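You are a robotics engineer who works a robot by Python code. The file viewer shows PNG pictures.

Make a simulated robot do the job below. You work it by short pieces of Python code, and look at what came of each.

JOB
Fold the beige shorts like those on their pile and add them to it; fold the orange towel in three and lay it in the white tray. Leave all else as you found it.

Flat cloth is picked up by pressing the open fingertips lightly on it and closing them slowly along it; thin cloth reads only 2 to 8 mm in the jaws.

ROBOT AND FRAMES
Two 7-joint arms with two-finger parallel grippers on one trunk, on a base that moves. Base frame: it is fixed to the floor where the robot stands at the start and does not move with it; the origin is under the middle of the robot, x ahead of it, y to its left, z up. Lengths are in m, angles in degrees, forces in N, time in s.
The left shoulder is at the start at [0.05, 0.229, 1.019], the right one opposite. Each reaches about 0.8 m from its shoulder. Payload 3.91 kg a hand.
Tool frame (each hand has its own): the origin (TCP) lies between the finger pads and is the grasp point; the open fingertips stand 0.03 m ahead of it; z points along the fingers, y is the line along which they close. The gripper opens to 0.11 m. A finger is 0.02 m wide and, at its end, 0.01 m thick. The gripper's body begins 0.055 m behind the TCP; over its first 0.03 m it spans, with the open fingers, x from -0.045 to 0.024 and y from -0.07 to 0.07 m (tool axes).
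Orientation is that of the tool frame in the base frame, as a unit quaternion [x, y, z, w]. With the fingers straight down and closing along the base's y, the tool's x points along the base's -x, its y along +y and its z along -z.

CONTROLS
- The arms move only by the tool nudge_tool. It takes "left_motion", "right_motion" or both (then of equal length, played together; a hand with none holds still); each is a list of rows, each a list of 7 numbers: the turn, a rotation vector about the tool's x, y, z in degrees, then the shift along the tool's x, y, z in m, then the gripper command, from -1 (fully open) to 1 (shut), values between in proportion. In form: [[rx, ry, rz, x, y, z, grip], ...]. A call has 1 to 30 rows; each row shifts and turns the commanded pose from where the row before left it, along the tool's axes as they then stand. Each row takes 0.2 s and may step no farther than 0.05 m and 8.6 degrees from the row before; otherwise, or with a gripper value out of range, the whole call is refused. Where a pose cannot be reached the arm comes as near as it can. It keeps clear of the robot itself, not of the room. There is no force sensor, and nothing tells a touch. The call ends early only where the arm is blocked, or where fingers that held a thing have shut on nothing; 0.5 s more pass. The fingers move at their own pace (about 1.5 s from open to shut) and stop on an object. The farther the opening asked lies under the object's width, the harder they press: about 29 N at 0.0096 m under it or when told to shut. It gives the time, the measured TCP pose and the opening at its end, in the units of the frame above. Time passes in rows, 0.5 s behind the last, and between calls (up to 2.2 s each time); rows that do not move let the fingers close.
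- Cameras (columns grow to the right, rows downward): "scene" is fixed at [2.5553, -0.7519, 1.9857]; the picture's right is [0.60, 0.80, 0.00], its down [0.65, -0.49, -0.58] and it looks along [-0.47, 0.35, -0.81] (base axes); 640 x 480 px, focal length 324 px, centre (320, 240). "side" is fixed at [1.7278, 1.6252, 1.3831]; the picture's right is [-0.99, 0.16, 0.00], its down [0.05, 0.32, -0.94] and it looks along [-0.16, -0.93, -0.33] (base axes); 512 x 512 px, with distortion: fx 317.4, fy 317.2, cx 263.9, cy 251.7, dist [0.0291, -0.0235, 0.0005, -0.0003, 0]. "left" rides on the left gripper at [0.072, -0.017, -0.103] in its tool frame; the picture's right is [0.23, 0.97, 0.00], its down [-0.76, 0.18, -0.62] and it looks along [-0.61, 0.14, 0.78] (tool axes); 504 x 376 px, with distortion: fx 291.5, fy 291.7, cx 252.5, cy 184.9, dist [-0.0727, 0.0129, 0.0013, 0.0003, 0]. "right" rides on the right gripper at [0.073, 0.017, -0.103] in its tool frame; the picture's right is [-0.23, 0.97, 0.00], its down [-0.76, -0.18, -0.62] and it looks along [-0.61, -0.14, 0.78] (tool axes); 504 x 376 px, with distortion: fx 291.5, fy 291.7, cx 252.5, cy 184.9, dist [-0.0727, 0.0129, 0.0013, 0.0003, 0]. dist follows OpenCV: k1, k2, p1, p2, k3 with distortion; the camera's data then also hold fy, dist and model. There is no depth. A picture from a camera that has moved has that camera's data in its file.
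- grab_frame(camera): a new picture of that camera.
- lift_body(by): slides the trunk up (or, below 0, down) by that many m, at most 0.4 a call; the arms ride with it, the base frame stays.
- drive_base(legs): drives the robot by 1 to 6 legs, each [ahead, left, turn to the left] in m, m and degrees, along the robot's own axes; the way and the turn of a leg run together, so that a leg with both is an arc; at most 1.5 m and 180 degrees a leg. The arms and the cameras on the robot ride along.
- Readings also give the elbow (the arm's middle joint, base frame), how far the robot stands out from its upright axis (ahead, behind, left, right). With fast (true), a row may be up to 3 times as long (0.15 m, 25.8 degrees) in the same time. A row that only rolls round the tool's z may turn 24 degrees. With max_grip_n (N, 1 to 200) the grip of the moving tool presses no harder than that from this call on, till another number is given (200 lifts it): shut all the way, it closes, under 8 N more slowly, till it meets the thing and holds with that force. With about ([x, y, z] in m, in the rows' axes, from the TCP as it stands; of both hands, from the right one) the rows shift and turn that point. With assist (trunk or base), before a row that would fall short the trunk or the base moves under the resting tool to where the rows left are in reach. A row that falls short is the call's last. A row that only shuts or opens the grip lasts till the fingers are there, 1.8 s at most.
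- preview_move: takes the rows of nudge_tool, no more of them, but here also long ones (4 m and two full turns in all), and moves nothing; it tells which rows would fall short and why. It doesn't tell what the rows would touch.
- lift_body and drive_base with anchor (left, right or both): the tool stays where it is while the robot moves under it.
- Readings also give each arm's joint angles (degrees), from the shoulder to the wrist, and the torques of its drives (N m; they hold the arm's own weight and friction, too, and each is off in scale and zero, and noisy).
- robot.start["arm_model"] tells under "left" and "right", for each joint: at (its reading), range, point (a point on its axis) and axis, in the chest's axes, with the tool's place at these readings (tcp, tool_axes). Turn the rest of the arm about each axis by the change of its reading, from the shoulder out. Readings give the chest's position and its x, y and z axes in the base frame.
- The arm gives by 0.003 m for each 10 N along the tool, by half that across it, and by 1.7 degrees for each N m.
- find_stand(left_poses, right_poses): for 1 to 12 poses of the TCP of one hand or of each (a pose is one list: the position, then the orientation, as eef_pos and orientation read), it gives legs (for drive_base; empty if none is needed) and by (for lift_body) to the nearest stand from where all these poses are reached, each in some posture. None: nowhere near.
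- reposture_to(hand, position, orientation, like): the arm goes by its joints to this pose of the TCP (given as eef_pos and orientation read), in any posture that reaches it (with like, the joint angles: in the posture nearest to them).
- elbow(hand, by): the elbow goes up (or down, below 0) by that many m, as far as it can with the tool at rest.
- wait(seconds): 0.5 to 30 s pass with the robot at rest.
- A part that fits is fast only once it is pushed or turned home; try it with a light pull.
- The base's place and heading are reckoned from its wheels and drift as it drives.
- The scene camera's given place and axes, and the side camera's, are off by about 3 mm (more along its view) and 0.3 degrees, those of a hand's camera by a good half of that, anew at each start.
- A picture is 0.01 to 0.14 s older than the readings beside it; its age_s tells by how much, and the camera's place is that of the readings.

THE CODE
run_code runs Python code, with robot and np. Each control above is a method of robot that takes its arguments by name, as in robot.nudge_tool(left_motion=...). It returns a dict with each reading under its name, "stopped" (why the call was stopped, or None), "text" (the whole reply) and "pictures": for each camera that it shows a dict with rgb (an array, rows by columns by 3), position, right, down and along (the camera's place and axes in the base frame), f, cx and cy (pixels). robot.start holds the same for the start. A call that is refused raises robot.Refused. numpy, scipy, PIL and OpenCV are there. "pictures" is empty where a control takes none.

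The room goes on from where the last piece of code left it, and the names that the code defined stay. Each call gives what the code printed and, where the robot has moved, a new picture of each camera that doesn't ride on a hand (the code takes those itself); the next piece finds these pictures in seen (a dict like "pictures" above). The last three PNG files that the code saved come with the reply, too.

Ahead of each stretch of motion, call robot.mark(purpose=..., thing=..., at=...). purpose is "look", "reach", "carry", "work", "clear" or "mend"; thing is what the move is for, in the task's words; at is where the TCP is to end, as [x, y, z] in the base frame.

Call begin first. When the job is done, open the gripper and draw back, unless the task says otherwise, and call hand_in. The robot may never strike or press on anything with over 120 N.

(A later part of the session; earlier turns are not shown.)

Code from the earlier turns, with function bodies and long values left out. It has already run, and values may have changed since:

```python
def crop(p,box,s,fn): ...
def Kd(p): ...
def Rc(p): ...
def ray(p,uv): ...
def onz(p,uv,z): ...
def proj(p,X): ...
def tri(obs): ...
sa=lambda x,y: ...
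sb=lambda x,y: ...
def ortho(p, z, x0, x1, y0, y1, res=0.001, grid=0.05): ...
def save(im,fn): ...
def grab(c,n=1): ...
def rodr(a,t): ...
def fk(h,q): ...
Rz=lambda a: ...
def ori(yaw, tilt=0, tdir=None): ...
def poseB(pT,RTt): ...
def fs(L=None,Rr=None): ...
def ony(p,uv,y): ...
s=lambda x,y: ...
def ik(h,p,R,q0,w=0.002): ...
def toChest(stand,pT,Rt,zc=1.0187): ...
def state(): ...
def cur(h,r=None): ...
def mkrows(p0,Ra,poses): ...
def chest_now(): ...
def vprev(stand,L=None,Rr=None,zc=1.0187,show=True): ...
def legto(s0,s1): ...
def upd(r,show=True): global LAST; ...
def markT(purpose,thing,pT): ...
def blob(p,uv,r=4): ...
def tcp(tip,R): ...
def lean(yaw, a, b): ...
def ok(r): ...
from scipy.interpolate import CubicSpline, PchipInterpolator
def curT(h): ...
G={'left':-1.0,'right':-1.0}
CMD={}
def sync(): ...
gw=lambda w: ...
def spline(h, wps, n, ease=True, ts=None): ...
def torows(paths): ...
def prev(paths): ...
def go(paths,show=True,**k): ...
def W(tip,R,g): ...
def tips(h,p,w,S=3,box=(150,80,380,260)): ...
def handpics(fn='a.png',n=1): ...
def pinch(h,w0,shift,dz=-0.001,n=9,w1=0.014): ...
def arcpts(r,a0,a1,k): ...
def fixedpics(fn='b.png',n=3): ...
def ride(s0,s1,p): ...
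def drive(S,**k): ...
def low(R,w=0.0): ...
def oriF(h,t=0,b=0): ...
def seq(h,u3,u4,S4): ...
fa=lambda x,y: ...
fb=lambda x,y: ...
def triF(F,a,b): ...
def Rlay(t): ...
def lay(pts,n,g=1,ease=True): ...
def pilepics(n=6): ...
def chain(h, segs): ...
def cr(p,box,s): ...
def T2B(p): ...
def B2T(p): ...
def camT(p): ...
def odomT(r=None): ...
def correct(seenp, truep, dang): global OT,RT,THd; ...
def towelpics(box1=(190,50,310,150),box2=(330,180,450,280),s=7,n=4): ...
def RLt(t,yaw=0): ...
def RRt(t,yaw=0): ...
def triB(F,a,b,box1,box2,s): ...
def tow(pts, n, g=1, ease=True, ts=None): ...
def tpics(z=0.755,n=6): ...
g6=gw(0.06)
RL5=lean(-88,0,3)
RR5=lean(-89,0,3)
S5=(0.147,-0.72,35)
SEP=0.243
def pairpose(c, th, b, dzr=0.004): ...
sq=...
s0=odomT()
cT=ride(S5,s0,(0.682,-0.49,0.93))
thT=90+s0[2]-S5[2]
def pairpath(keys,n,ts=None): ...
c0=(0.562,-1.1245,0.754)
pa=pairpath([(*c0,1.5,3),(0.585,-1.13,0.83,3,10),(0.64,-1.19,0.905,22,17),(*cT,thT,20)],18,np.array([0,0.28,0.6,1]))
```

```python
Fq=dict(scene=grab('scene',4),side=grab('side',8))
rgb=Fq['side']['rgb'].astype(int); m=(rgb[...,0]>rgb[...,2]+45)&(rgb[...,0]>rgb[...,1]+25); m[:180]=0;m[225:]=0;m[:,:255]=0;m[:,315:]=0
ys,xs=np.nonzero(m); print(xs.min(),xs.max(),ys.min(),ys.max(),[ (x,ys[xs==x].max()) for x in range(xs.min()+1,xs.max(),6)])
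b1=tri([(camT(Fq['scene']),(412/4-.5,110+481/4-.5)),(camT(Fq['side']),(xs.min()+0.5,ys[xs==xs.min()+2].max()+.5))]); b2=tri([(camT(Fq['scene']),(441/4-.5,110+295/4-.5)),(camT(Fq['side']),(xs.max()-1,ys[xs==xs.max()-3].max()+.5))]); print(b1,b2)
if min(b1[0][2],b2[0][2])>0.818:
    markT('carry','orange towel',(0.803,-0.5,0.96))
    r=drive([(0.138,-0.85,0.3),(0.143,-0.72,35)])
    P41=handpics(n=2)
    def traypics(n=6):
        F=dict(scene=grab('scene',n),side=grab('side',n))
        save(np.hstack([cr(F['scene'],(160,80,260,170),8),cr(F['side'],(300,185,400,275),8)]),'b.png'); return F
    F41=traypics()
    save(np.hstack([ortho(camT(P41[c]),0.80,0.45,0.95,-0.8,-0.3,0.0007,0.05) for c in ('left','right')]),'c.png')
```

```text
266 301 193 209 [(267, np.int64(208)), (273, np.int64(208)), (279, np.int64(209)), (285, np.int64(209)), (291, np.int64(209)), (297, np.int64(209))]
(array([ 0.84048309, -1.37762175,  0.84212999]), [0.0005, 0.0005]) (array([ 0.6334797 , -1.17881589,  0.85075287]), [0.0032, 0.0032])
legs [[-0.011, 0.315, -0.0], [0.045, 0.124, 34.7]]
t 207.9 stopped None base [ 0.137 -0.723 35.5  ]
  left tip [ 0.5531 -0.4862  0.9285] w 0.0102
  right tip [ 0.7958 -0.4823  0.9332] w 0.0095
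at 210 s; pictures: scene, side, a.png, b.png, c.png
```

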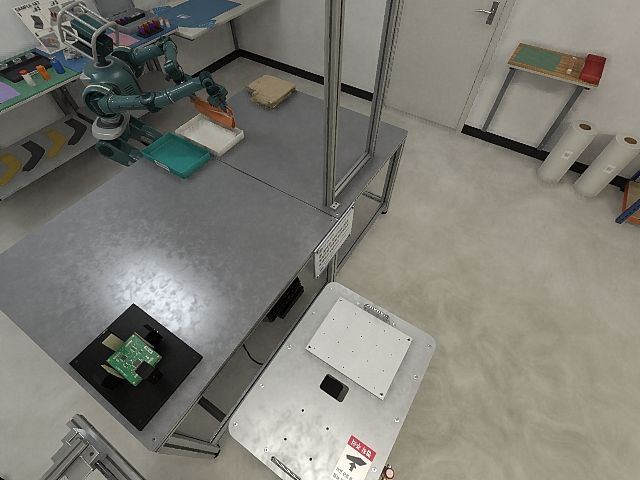

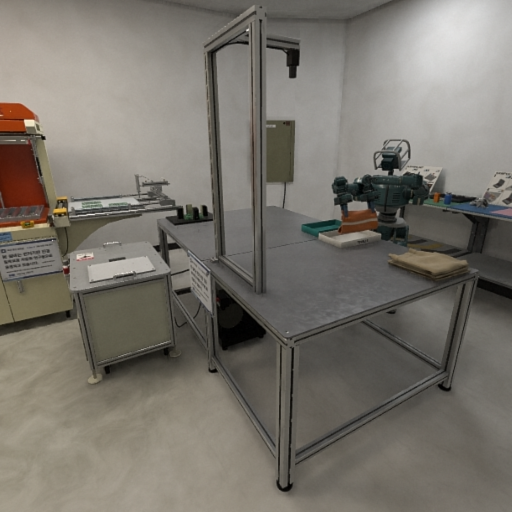

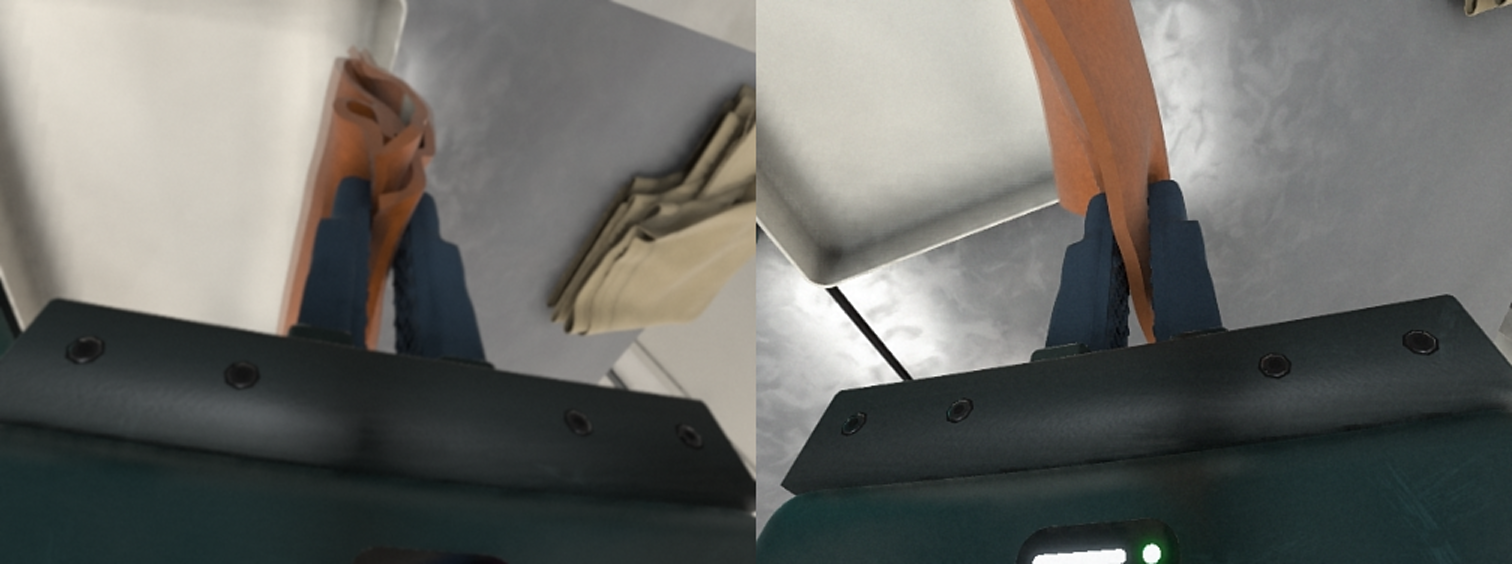

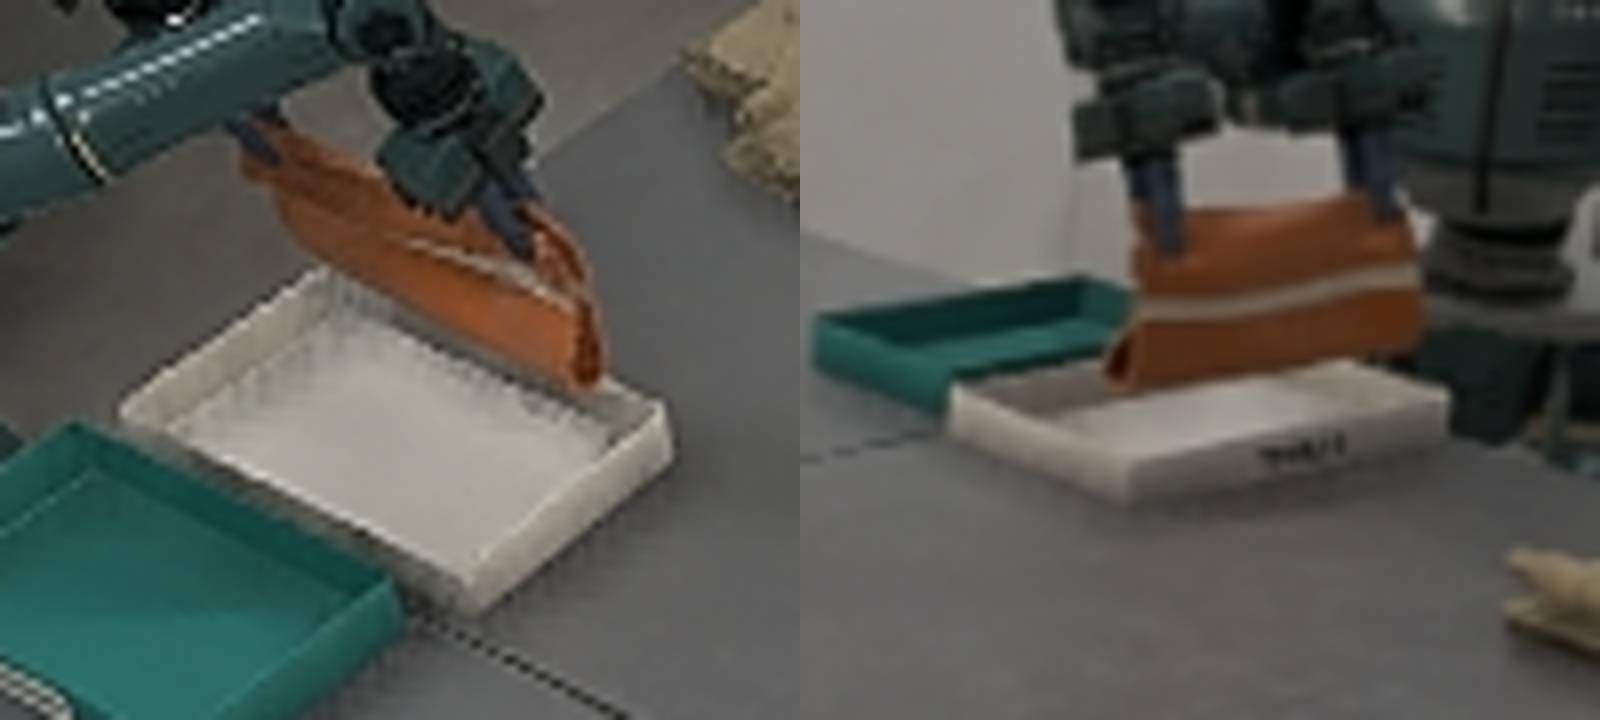

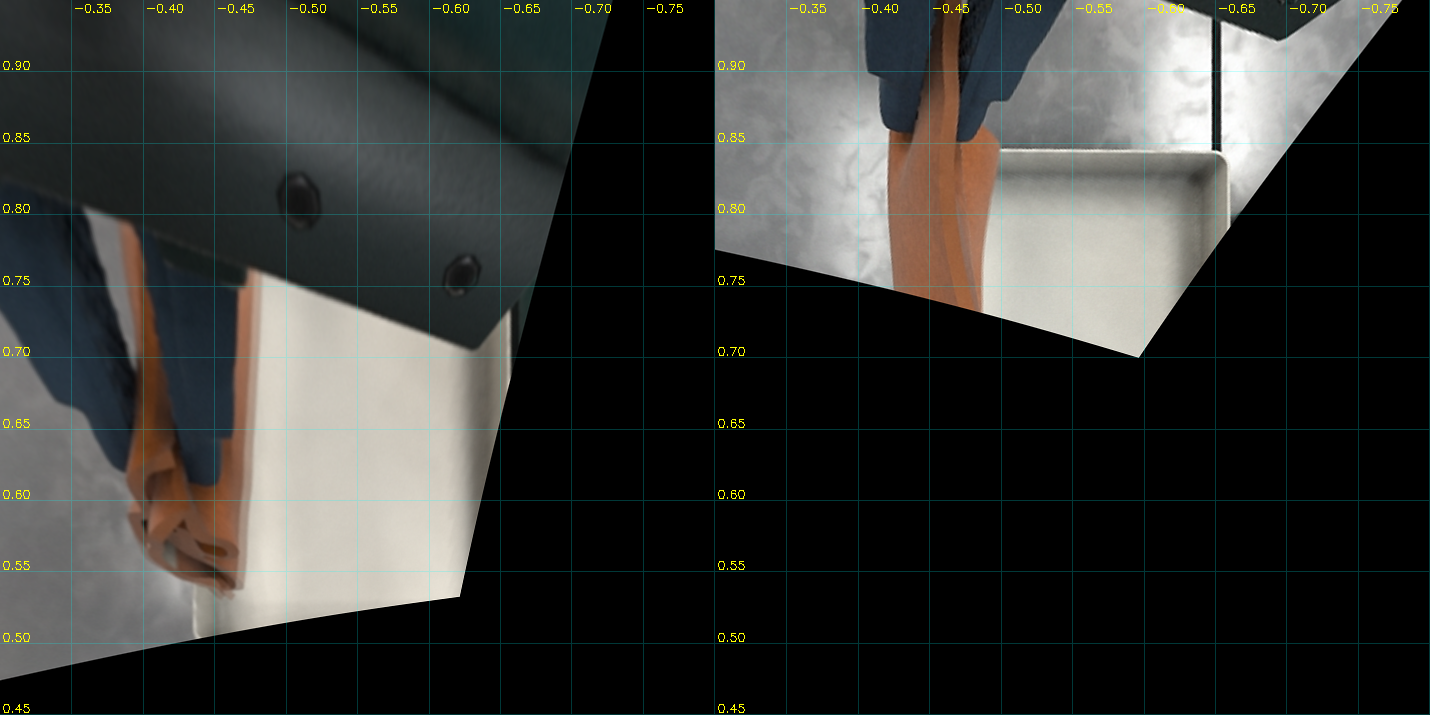

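```python
cl=CMD['left'][0]+0.03*CMD['left'][1][:,2]; crr=CMD['right'][0]+0.03*CMD['right'][1][:,2]
c0=(cl+crr)/2; c0[2]=cl[2]; th0=np.degrees(np.arctan2(*(crr-cl)[[1,0]]))+90; print(c0,th0)
uc=c0[0]-0.007
pa=pairpath([(*c0,th0,20),(uc,-0.483,0.885,th0,20),(uc,-0.487,0.847,th0,18),(uc,-0.513,0.833,th0-.3,14),(uc,-0.542,0.806,th0-.6,9),(uc,-0.562,0.768,th0-1,4)],16,np.array([0,0.24,0.45,0.6,0.79,1]))
markT('carry','orange towel',pa['right'][-1][0])
if prev(pa): r=go(pa)
P42=handpics(); F42=traypics()
```

```text
[ 0.67445892 -0.48426458  0.92851751] 90.91060738967897
preview: every row is in reach
t 213.9 stopped None chest z 1.0188
  left tip [ 0.5466 -0.562   0.7697] err mm [ 0.6 -0.1  1.7] rot 0.1 w 0.01 q [91.8, -7.0, -97.9, 75.3, 91.0, -85.4, 46.5] tau [11.6, -0.23, 5.56, 0.61, 0.39, -0.23, -0.03]
  right tip [ 0.7885 -0.5617  0.7736] err mm [-0.7  0.4  1.6] rot 0.5 w 0.0092 q [85.2, 29.0, -85.2, 52.7, -93.0, 85.7, -121.2] tau [14.27, 1.09, 4.31, -0.18, -0.31, -0.24, -0.09]
at 214 s; pictures: scene, side, a.png, b.png
```

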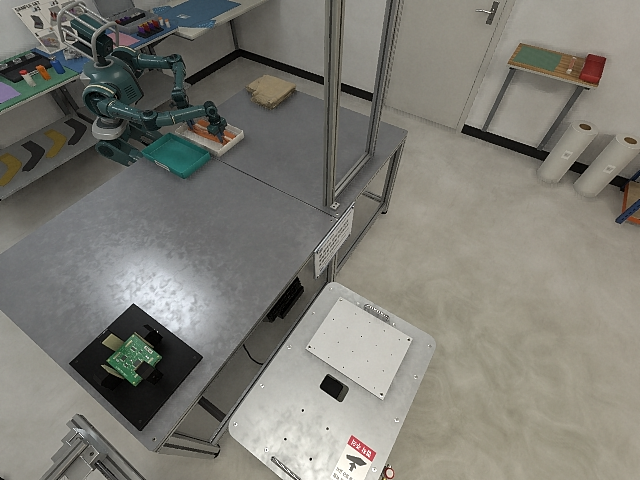

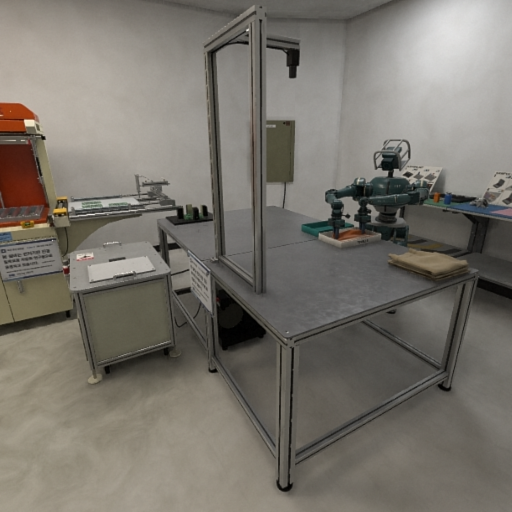

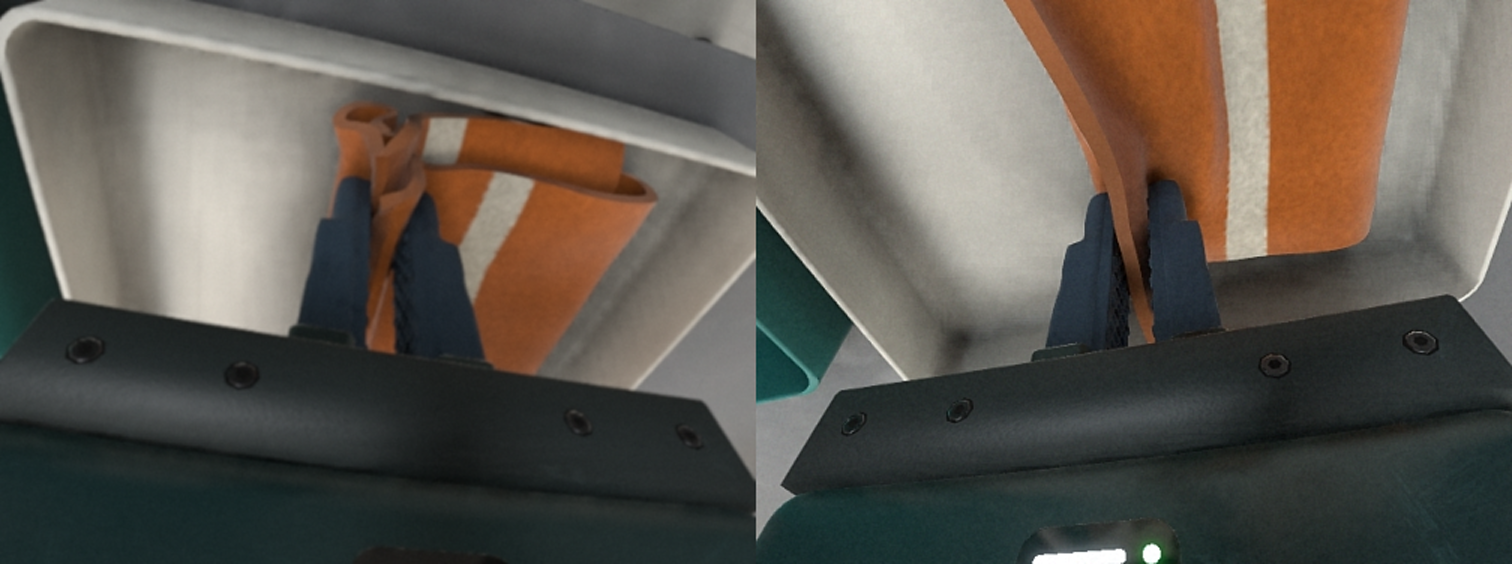

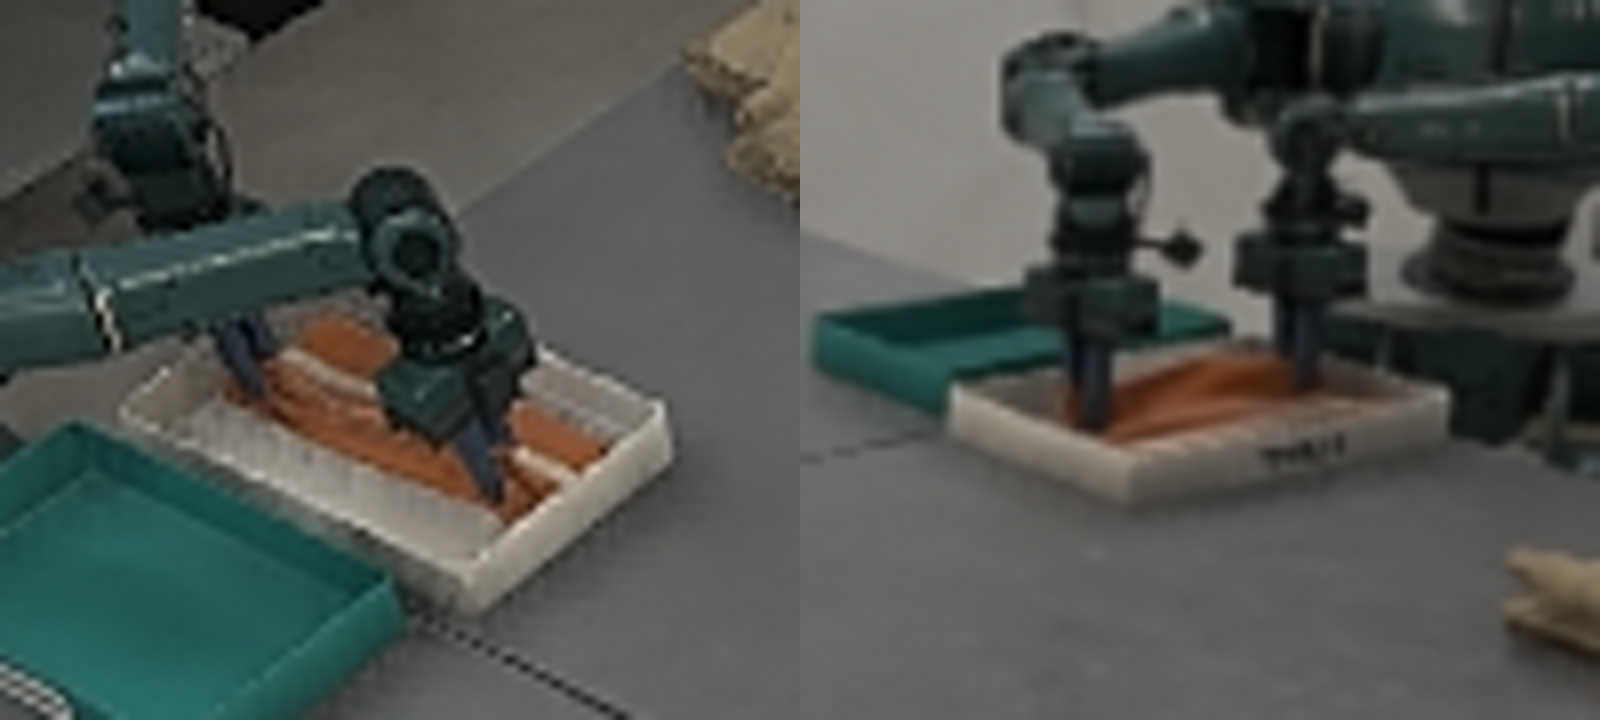

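```python
print(CMD,G)
handpics(); traypics()
```

```text
{'left': (array([ 0.5459558 , -0.56390313,  0.79792692]), array([[-9.99998783e-01,  1.55639419e-03,  1.08833684e-04],
       [ 1.56019474e-03,  9.97562836e-01,  6.97563888e-02],
       [-3.50549766e-18,  6.97564737e-02, -9.97564050e-01]])), 'right': (array([ 0.78895551, -0.56428226,  0.80192692]), array([[-9.99998783e-01,  1.55639419e-03,  1.08833684e-04],
       [ 1.56019474e-03,  9.97562836e-01,  6.97563888e-02],
       [-3.50549766e-18,  6.97564737e-02, -9.97564050e-01]]))} {'left': 1, 'right': 1}
at 214 s; pictures: a.png, b.png
```

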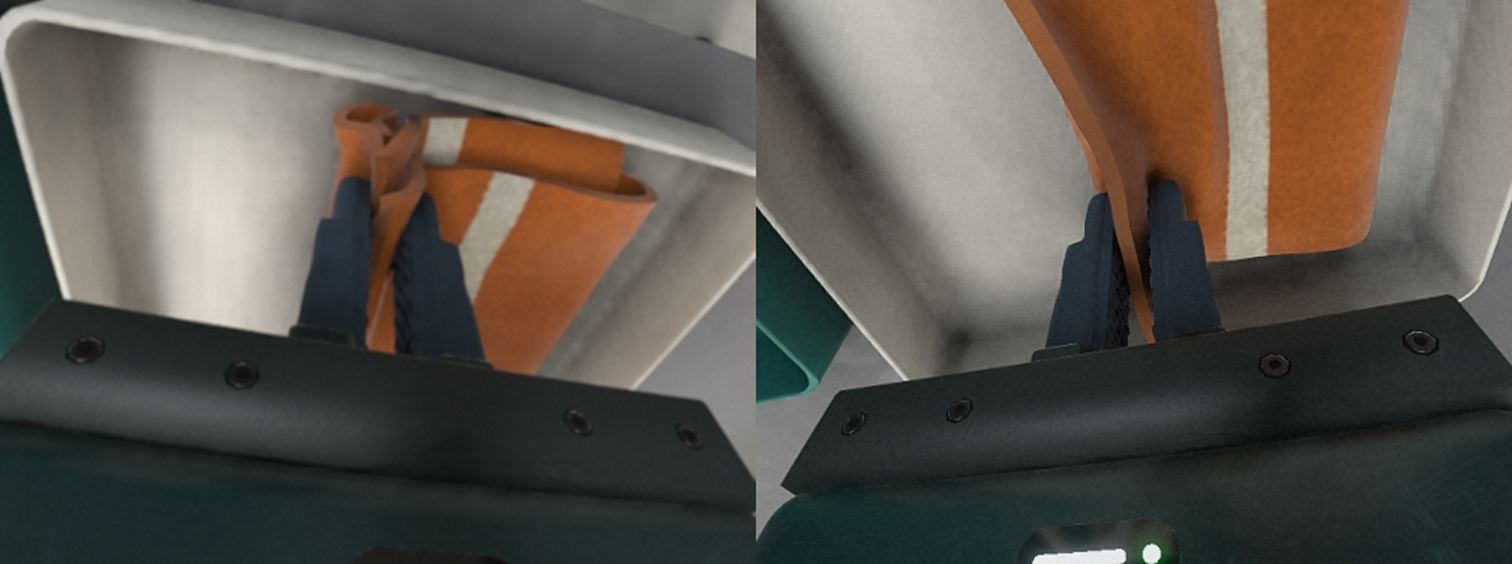

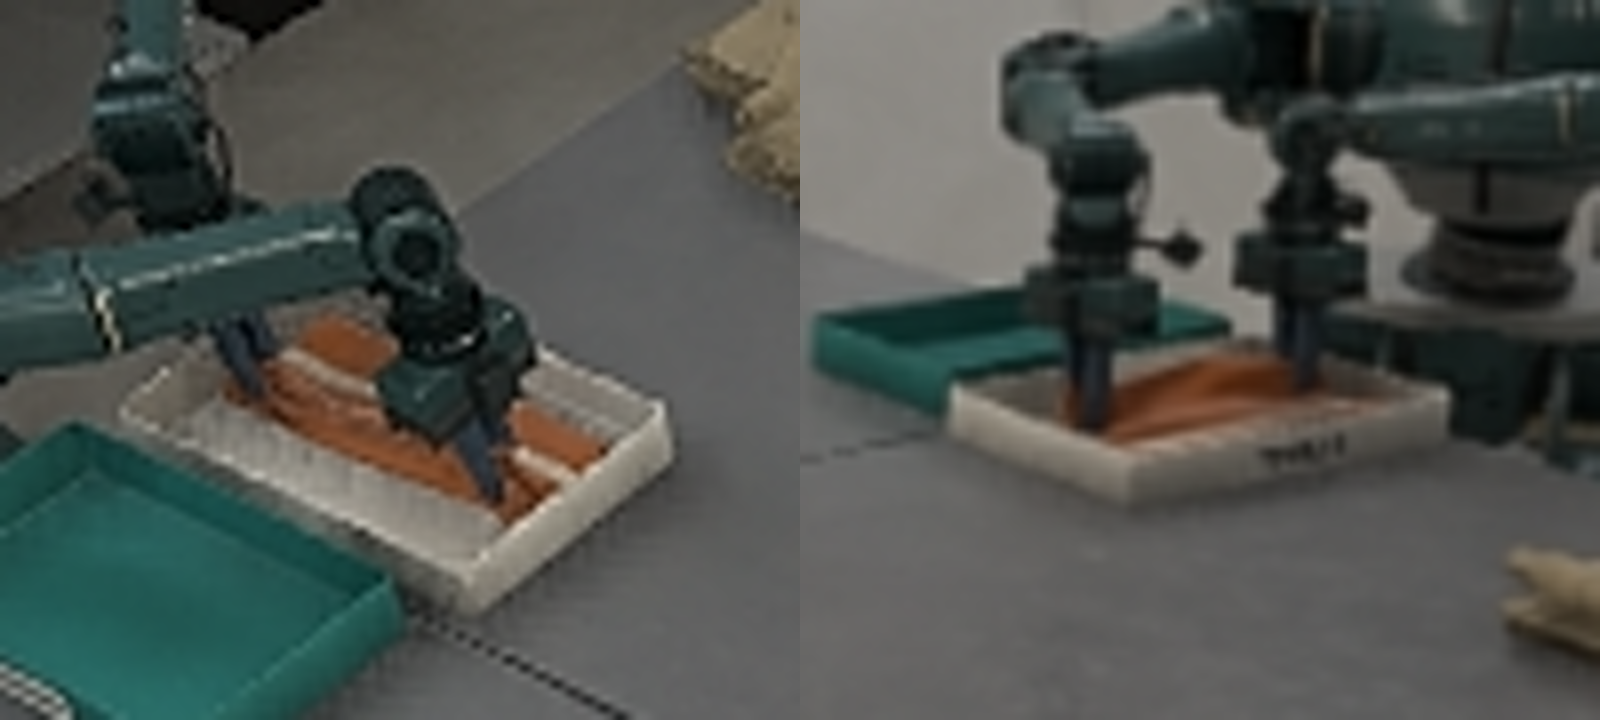

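```python
paths={}
for h in ('left','right'):
    p,R=CMD[h]; out=[]
    ws=np.linspace(0.016,0.062,9)
    for w in ws:
        s=(w-0.012)/2
        out.append((p+np.array([0,-s,0.0005-0.04*s]),R,gw(w)))
    out.append(out[-1])
    paths[h]=out
prev(paths)
markT('clear','orange towel',paths['right'][-1][0])
r=go(paths)
handpics(); traypics()
```

```text
preview: every row is in reach
t 216.2 stopped None chest z 1.0187
  left tip [ 0.5466 -0.5875  0.7678] err mm [ 0.5 -0.7  0.3] rot 0.3 w 0.0622 q [91.4, -10.4, -97.6, 74.1, 90.7, -85.8, 49.2] tau [12.54, -0.68, 6.34, 0.22, 0.02, -0.12, 0.06]
  right tip [ 0.7883 -0.5874  0.7719] err mm [-0.7 -0.2  0.4] rot 0.2 w 0.0625 q [84.7, 34.0, -85.0, 58.4, -92.8, 85.9, -120.2] tau [16.14, 0.53, 4.87, 0.08, 0.07, -0.04, -0.05]
at 216 s; pictures: scene, side, a.png, b.png
```

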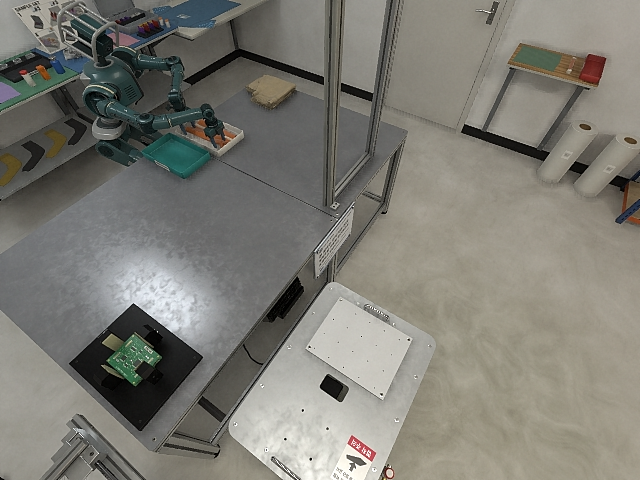

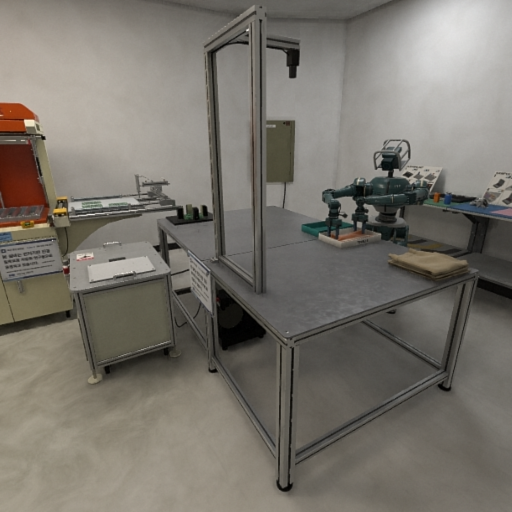

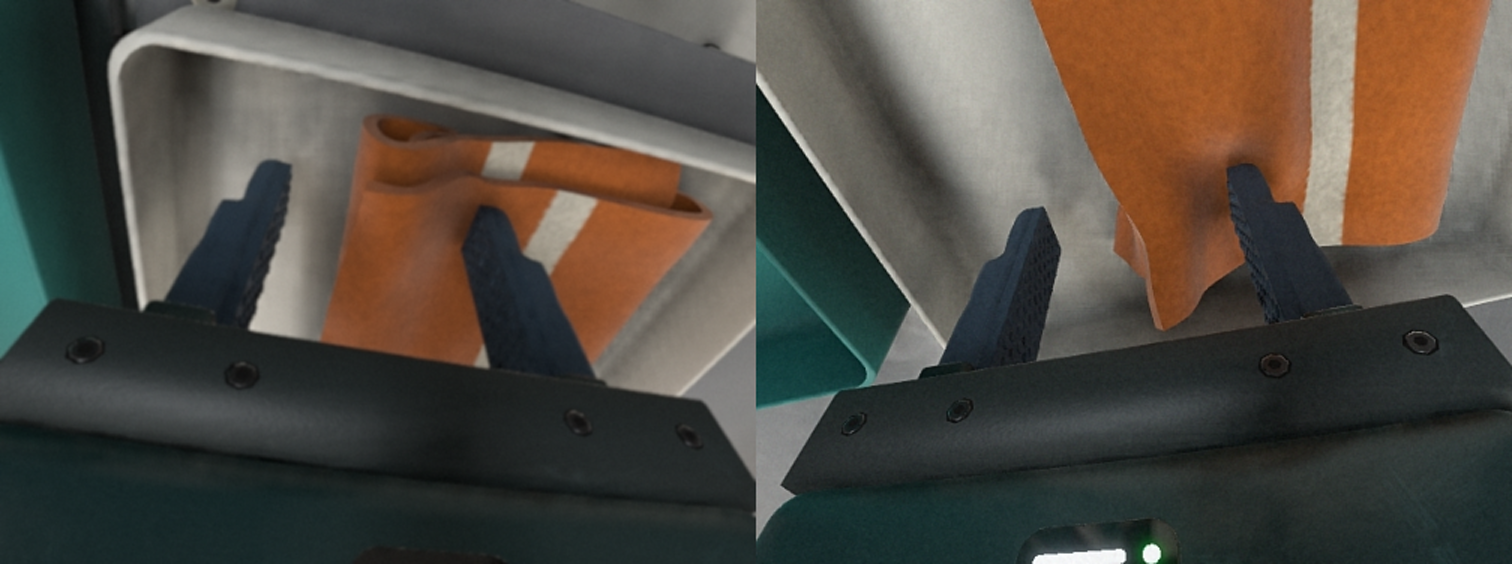

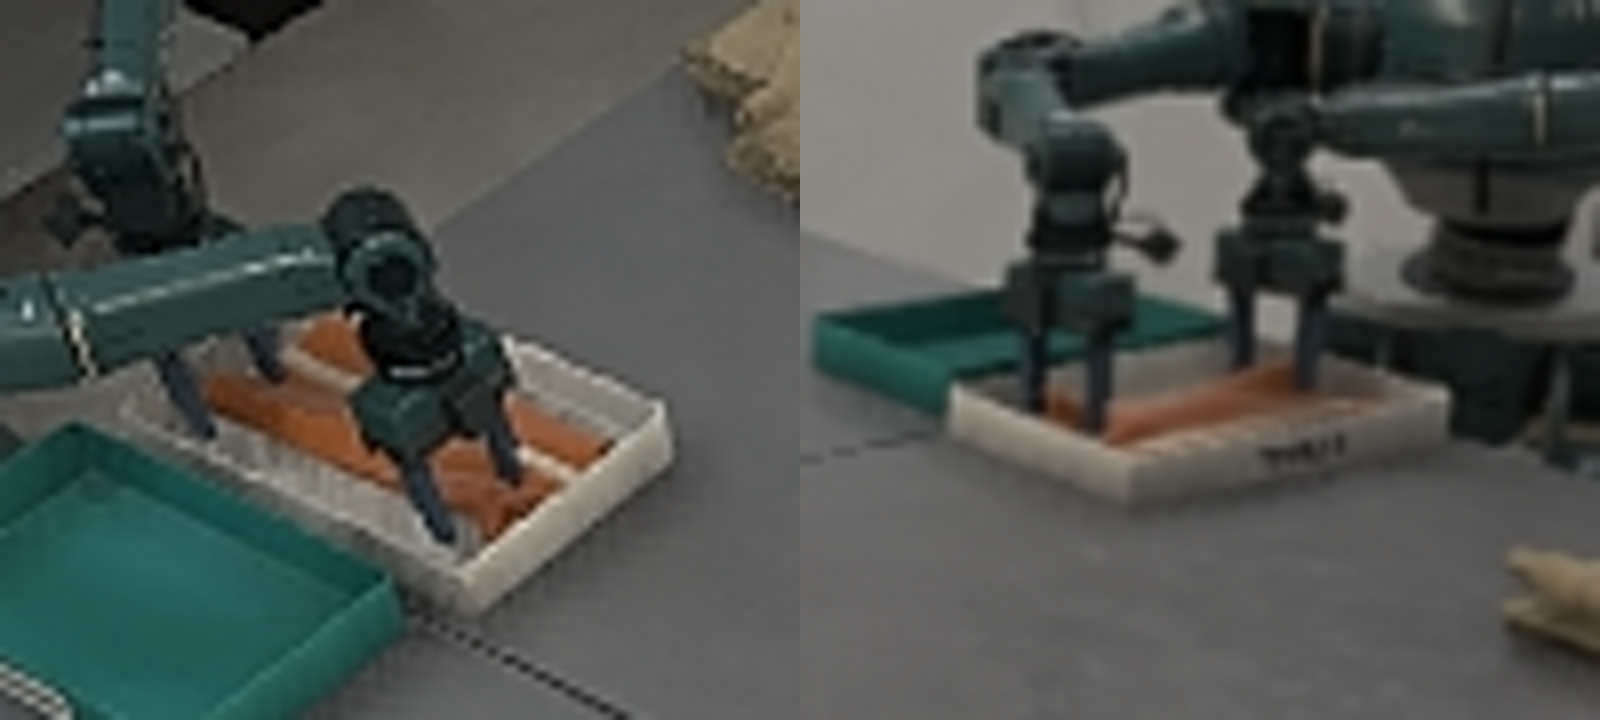

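```python
L=grab('left',4); Rr=grab('right',4)
save(cr(L,(200,50,490,260),5),'a.png'); save(cr(Rr,(150,0,490,240),4),'b.png')
```

```text
at 216 s; pictures: a.png, b.png
```

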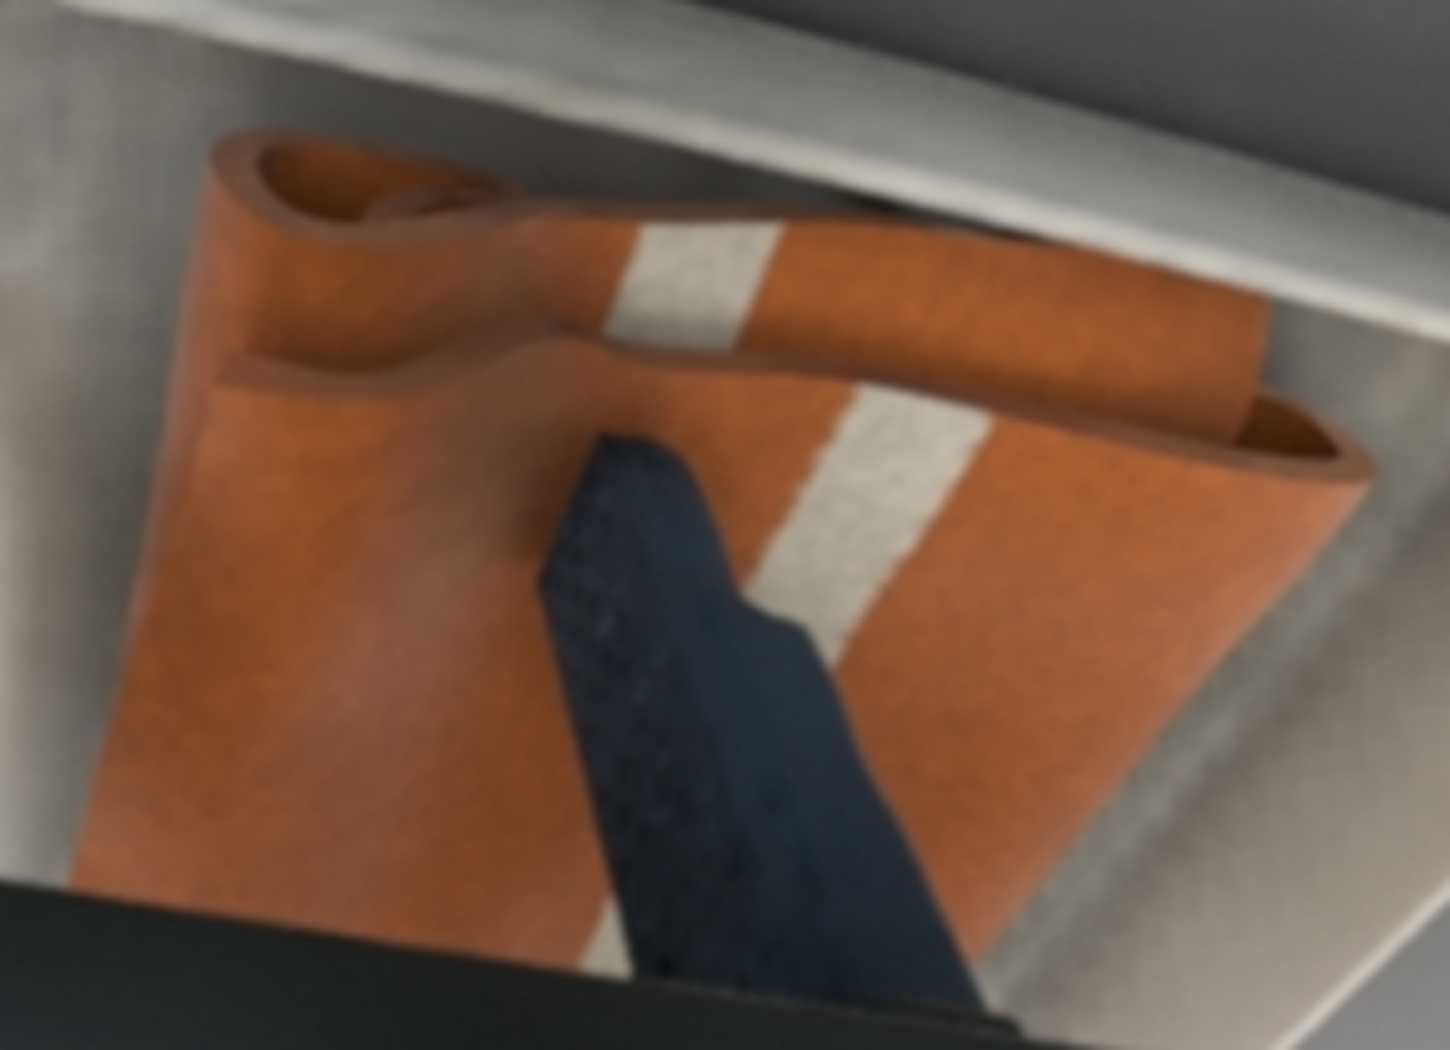

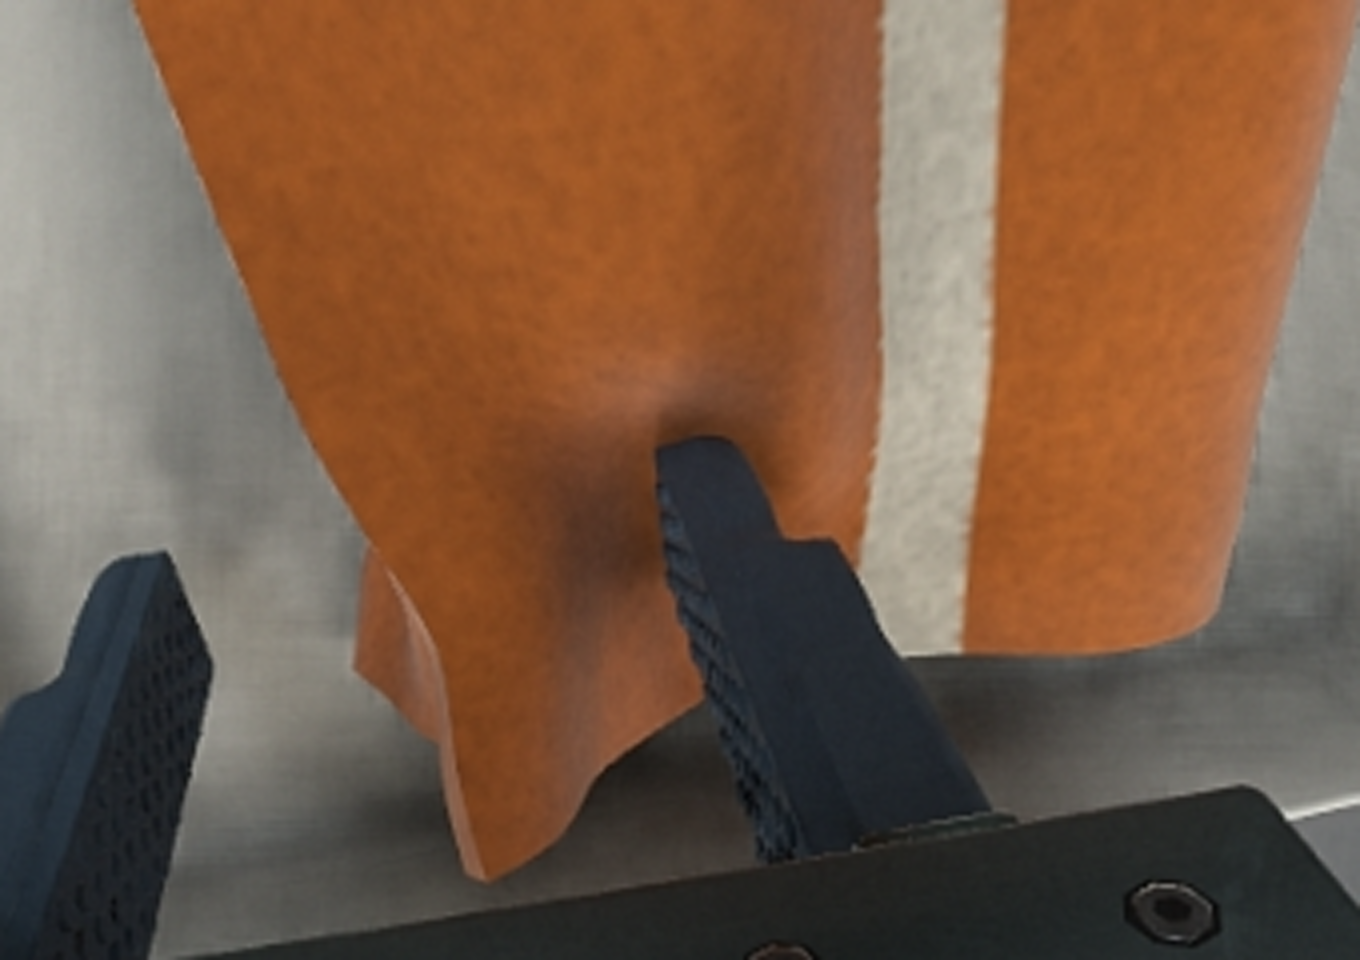

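```python
paths={}
for h in ('left','right'):
    p,R=CMD[h]
    paths[h]=spline(h,[(p+[0,0,0.03],R,G[h]),(p+[0,0.01,0.085],R,G[h])],6)
prev(paths)
markT('clear','orange towel',paths['right'][-1][0])
r=go(paths)
Pn=handpics(n=3); F=traypics()
```

```text
preview: every row is in reach
t 218.3 stopped None chest z 1.02
  left tip [ 0.5462 -0.5775  0.8528] err mm [ 0.2 -0.7  0.3] rot 0.4 w 0.0622 q [99.0, -8.6, -90.9, 74.2, 96.4, -93.1, 47.5] tau [12.43, 0.34, 6.21, -0.28, 0.03, -0.16, 0.06]
  right tip [ 0.7887 -0.5772  0.8567] err mm [-0.2 -0.1  0.2] rot 0.1 w 0.0625 q [92.6, 31.4, -83.1, 54.9, -90.8, 94.5, -120.7] tau [16.02, 0.55, 5.02, 0.56, 0.18, -0.18, 0.0]
at 218 s; pictures: scene, side, a.png, b.png
```

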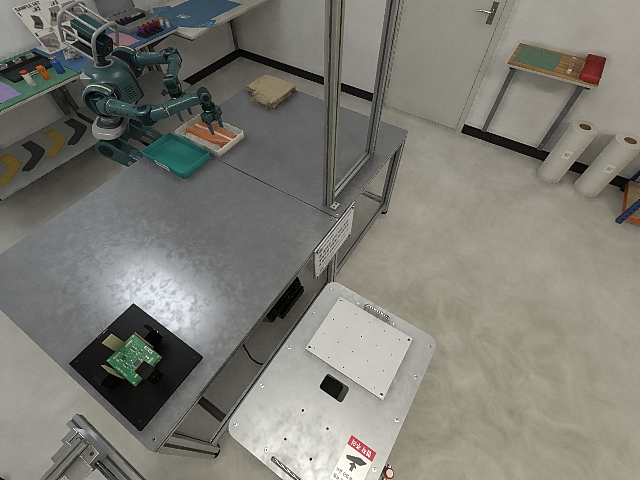

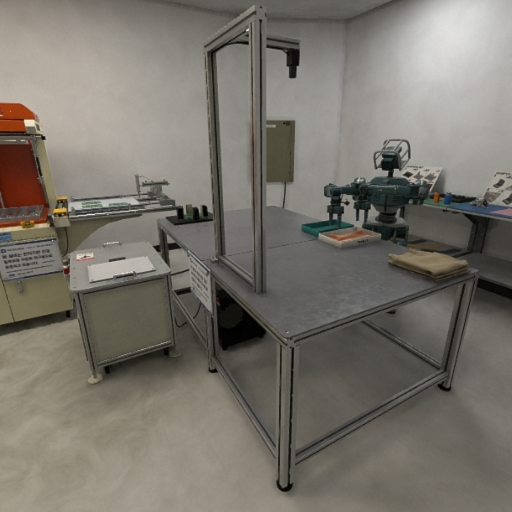

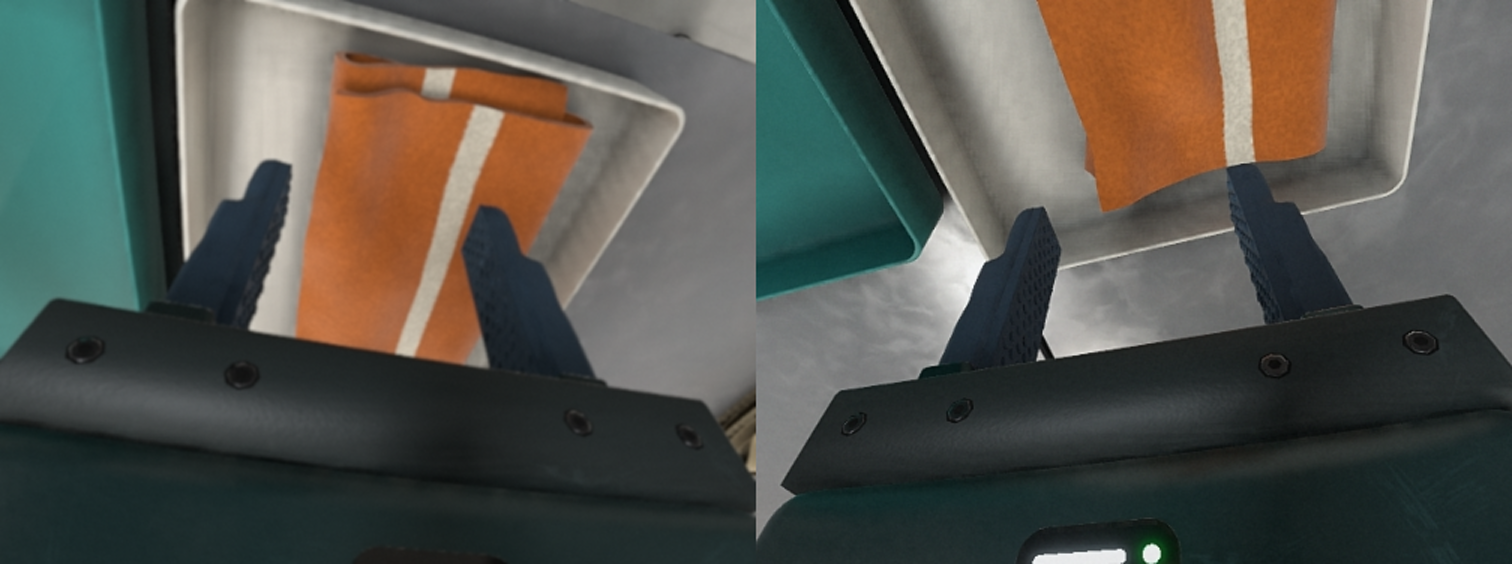

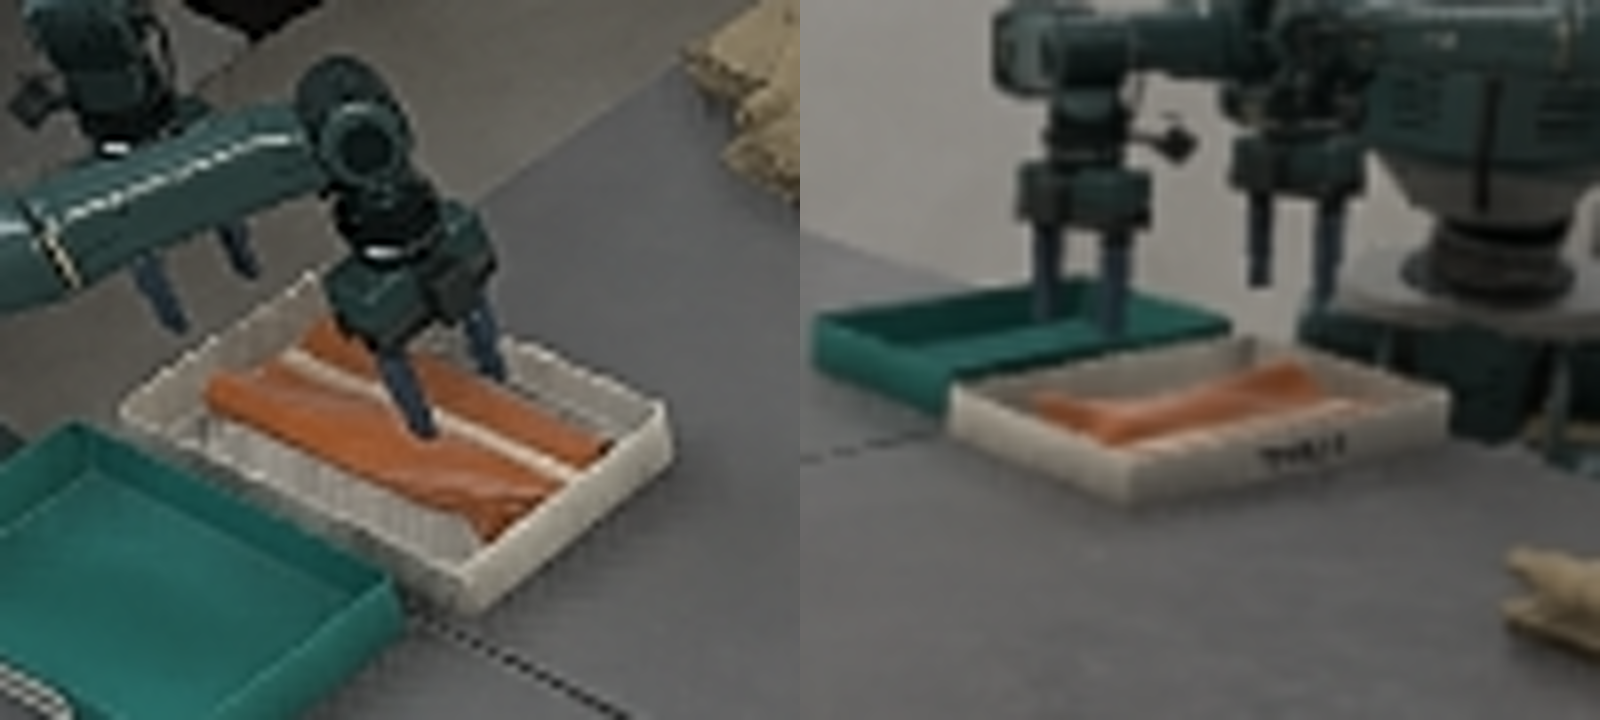

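```python
L2=Pn['left']; R2=Pn['right']
save(cr(L2,(190,10,420,250),5),'a.png'); save(cr(R2,(160,0,420,170),5),'b.png')
a=ortho(camT(L2),0.772,0.48,0.87,-0.68,-0.42,0.0005,0.05); b=ortho(camT(R2),0.772,0.48,0.87,-0.68,-0.42,0.0005,0.05); c=ortho(camT(F['scene']),0.772,0.48,0.87,-0.68,-0.42,0.0005,0.05)
save(np.hstack([a,b,c]),'c.png')
```

```text
at 218 s; pictures: a.png, b.png, c.png
```

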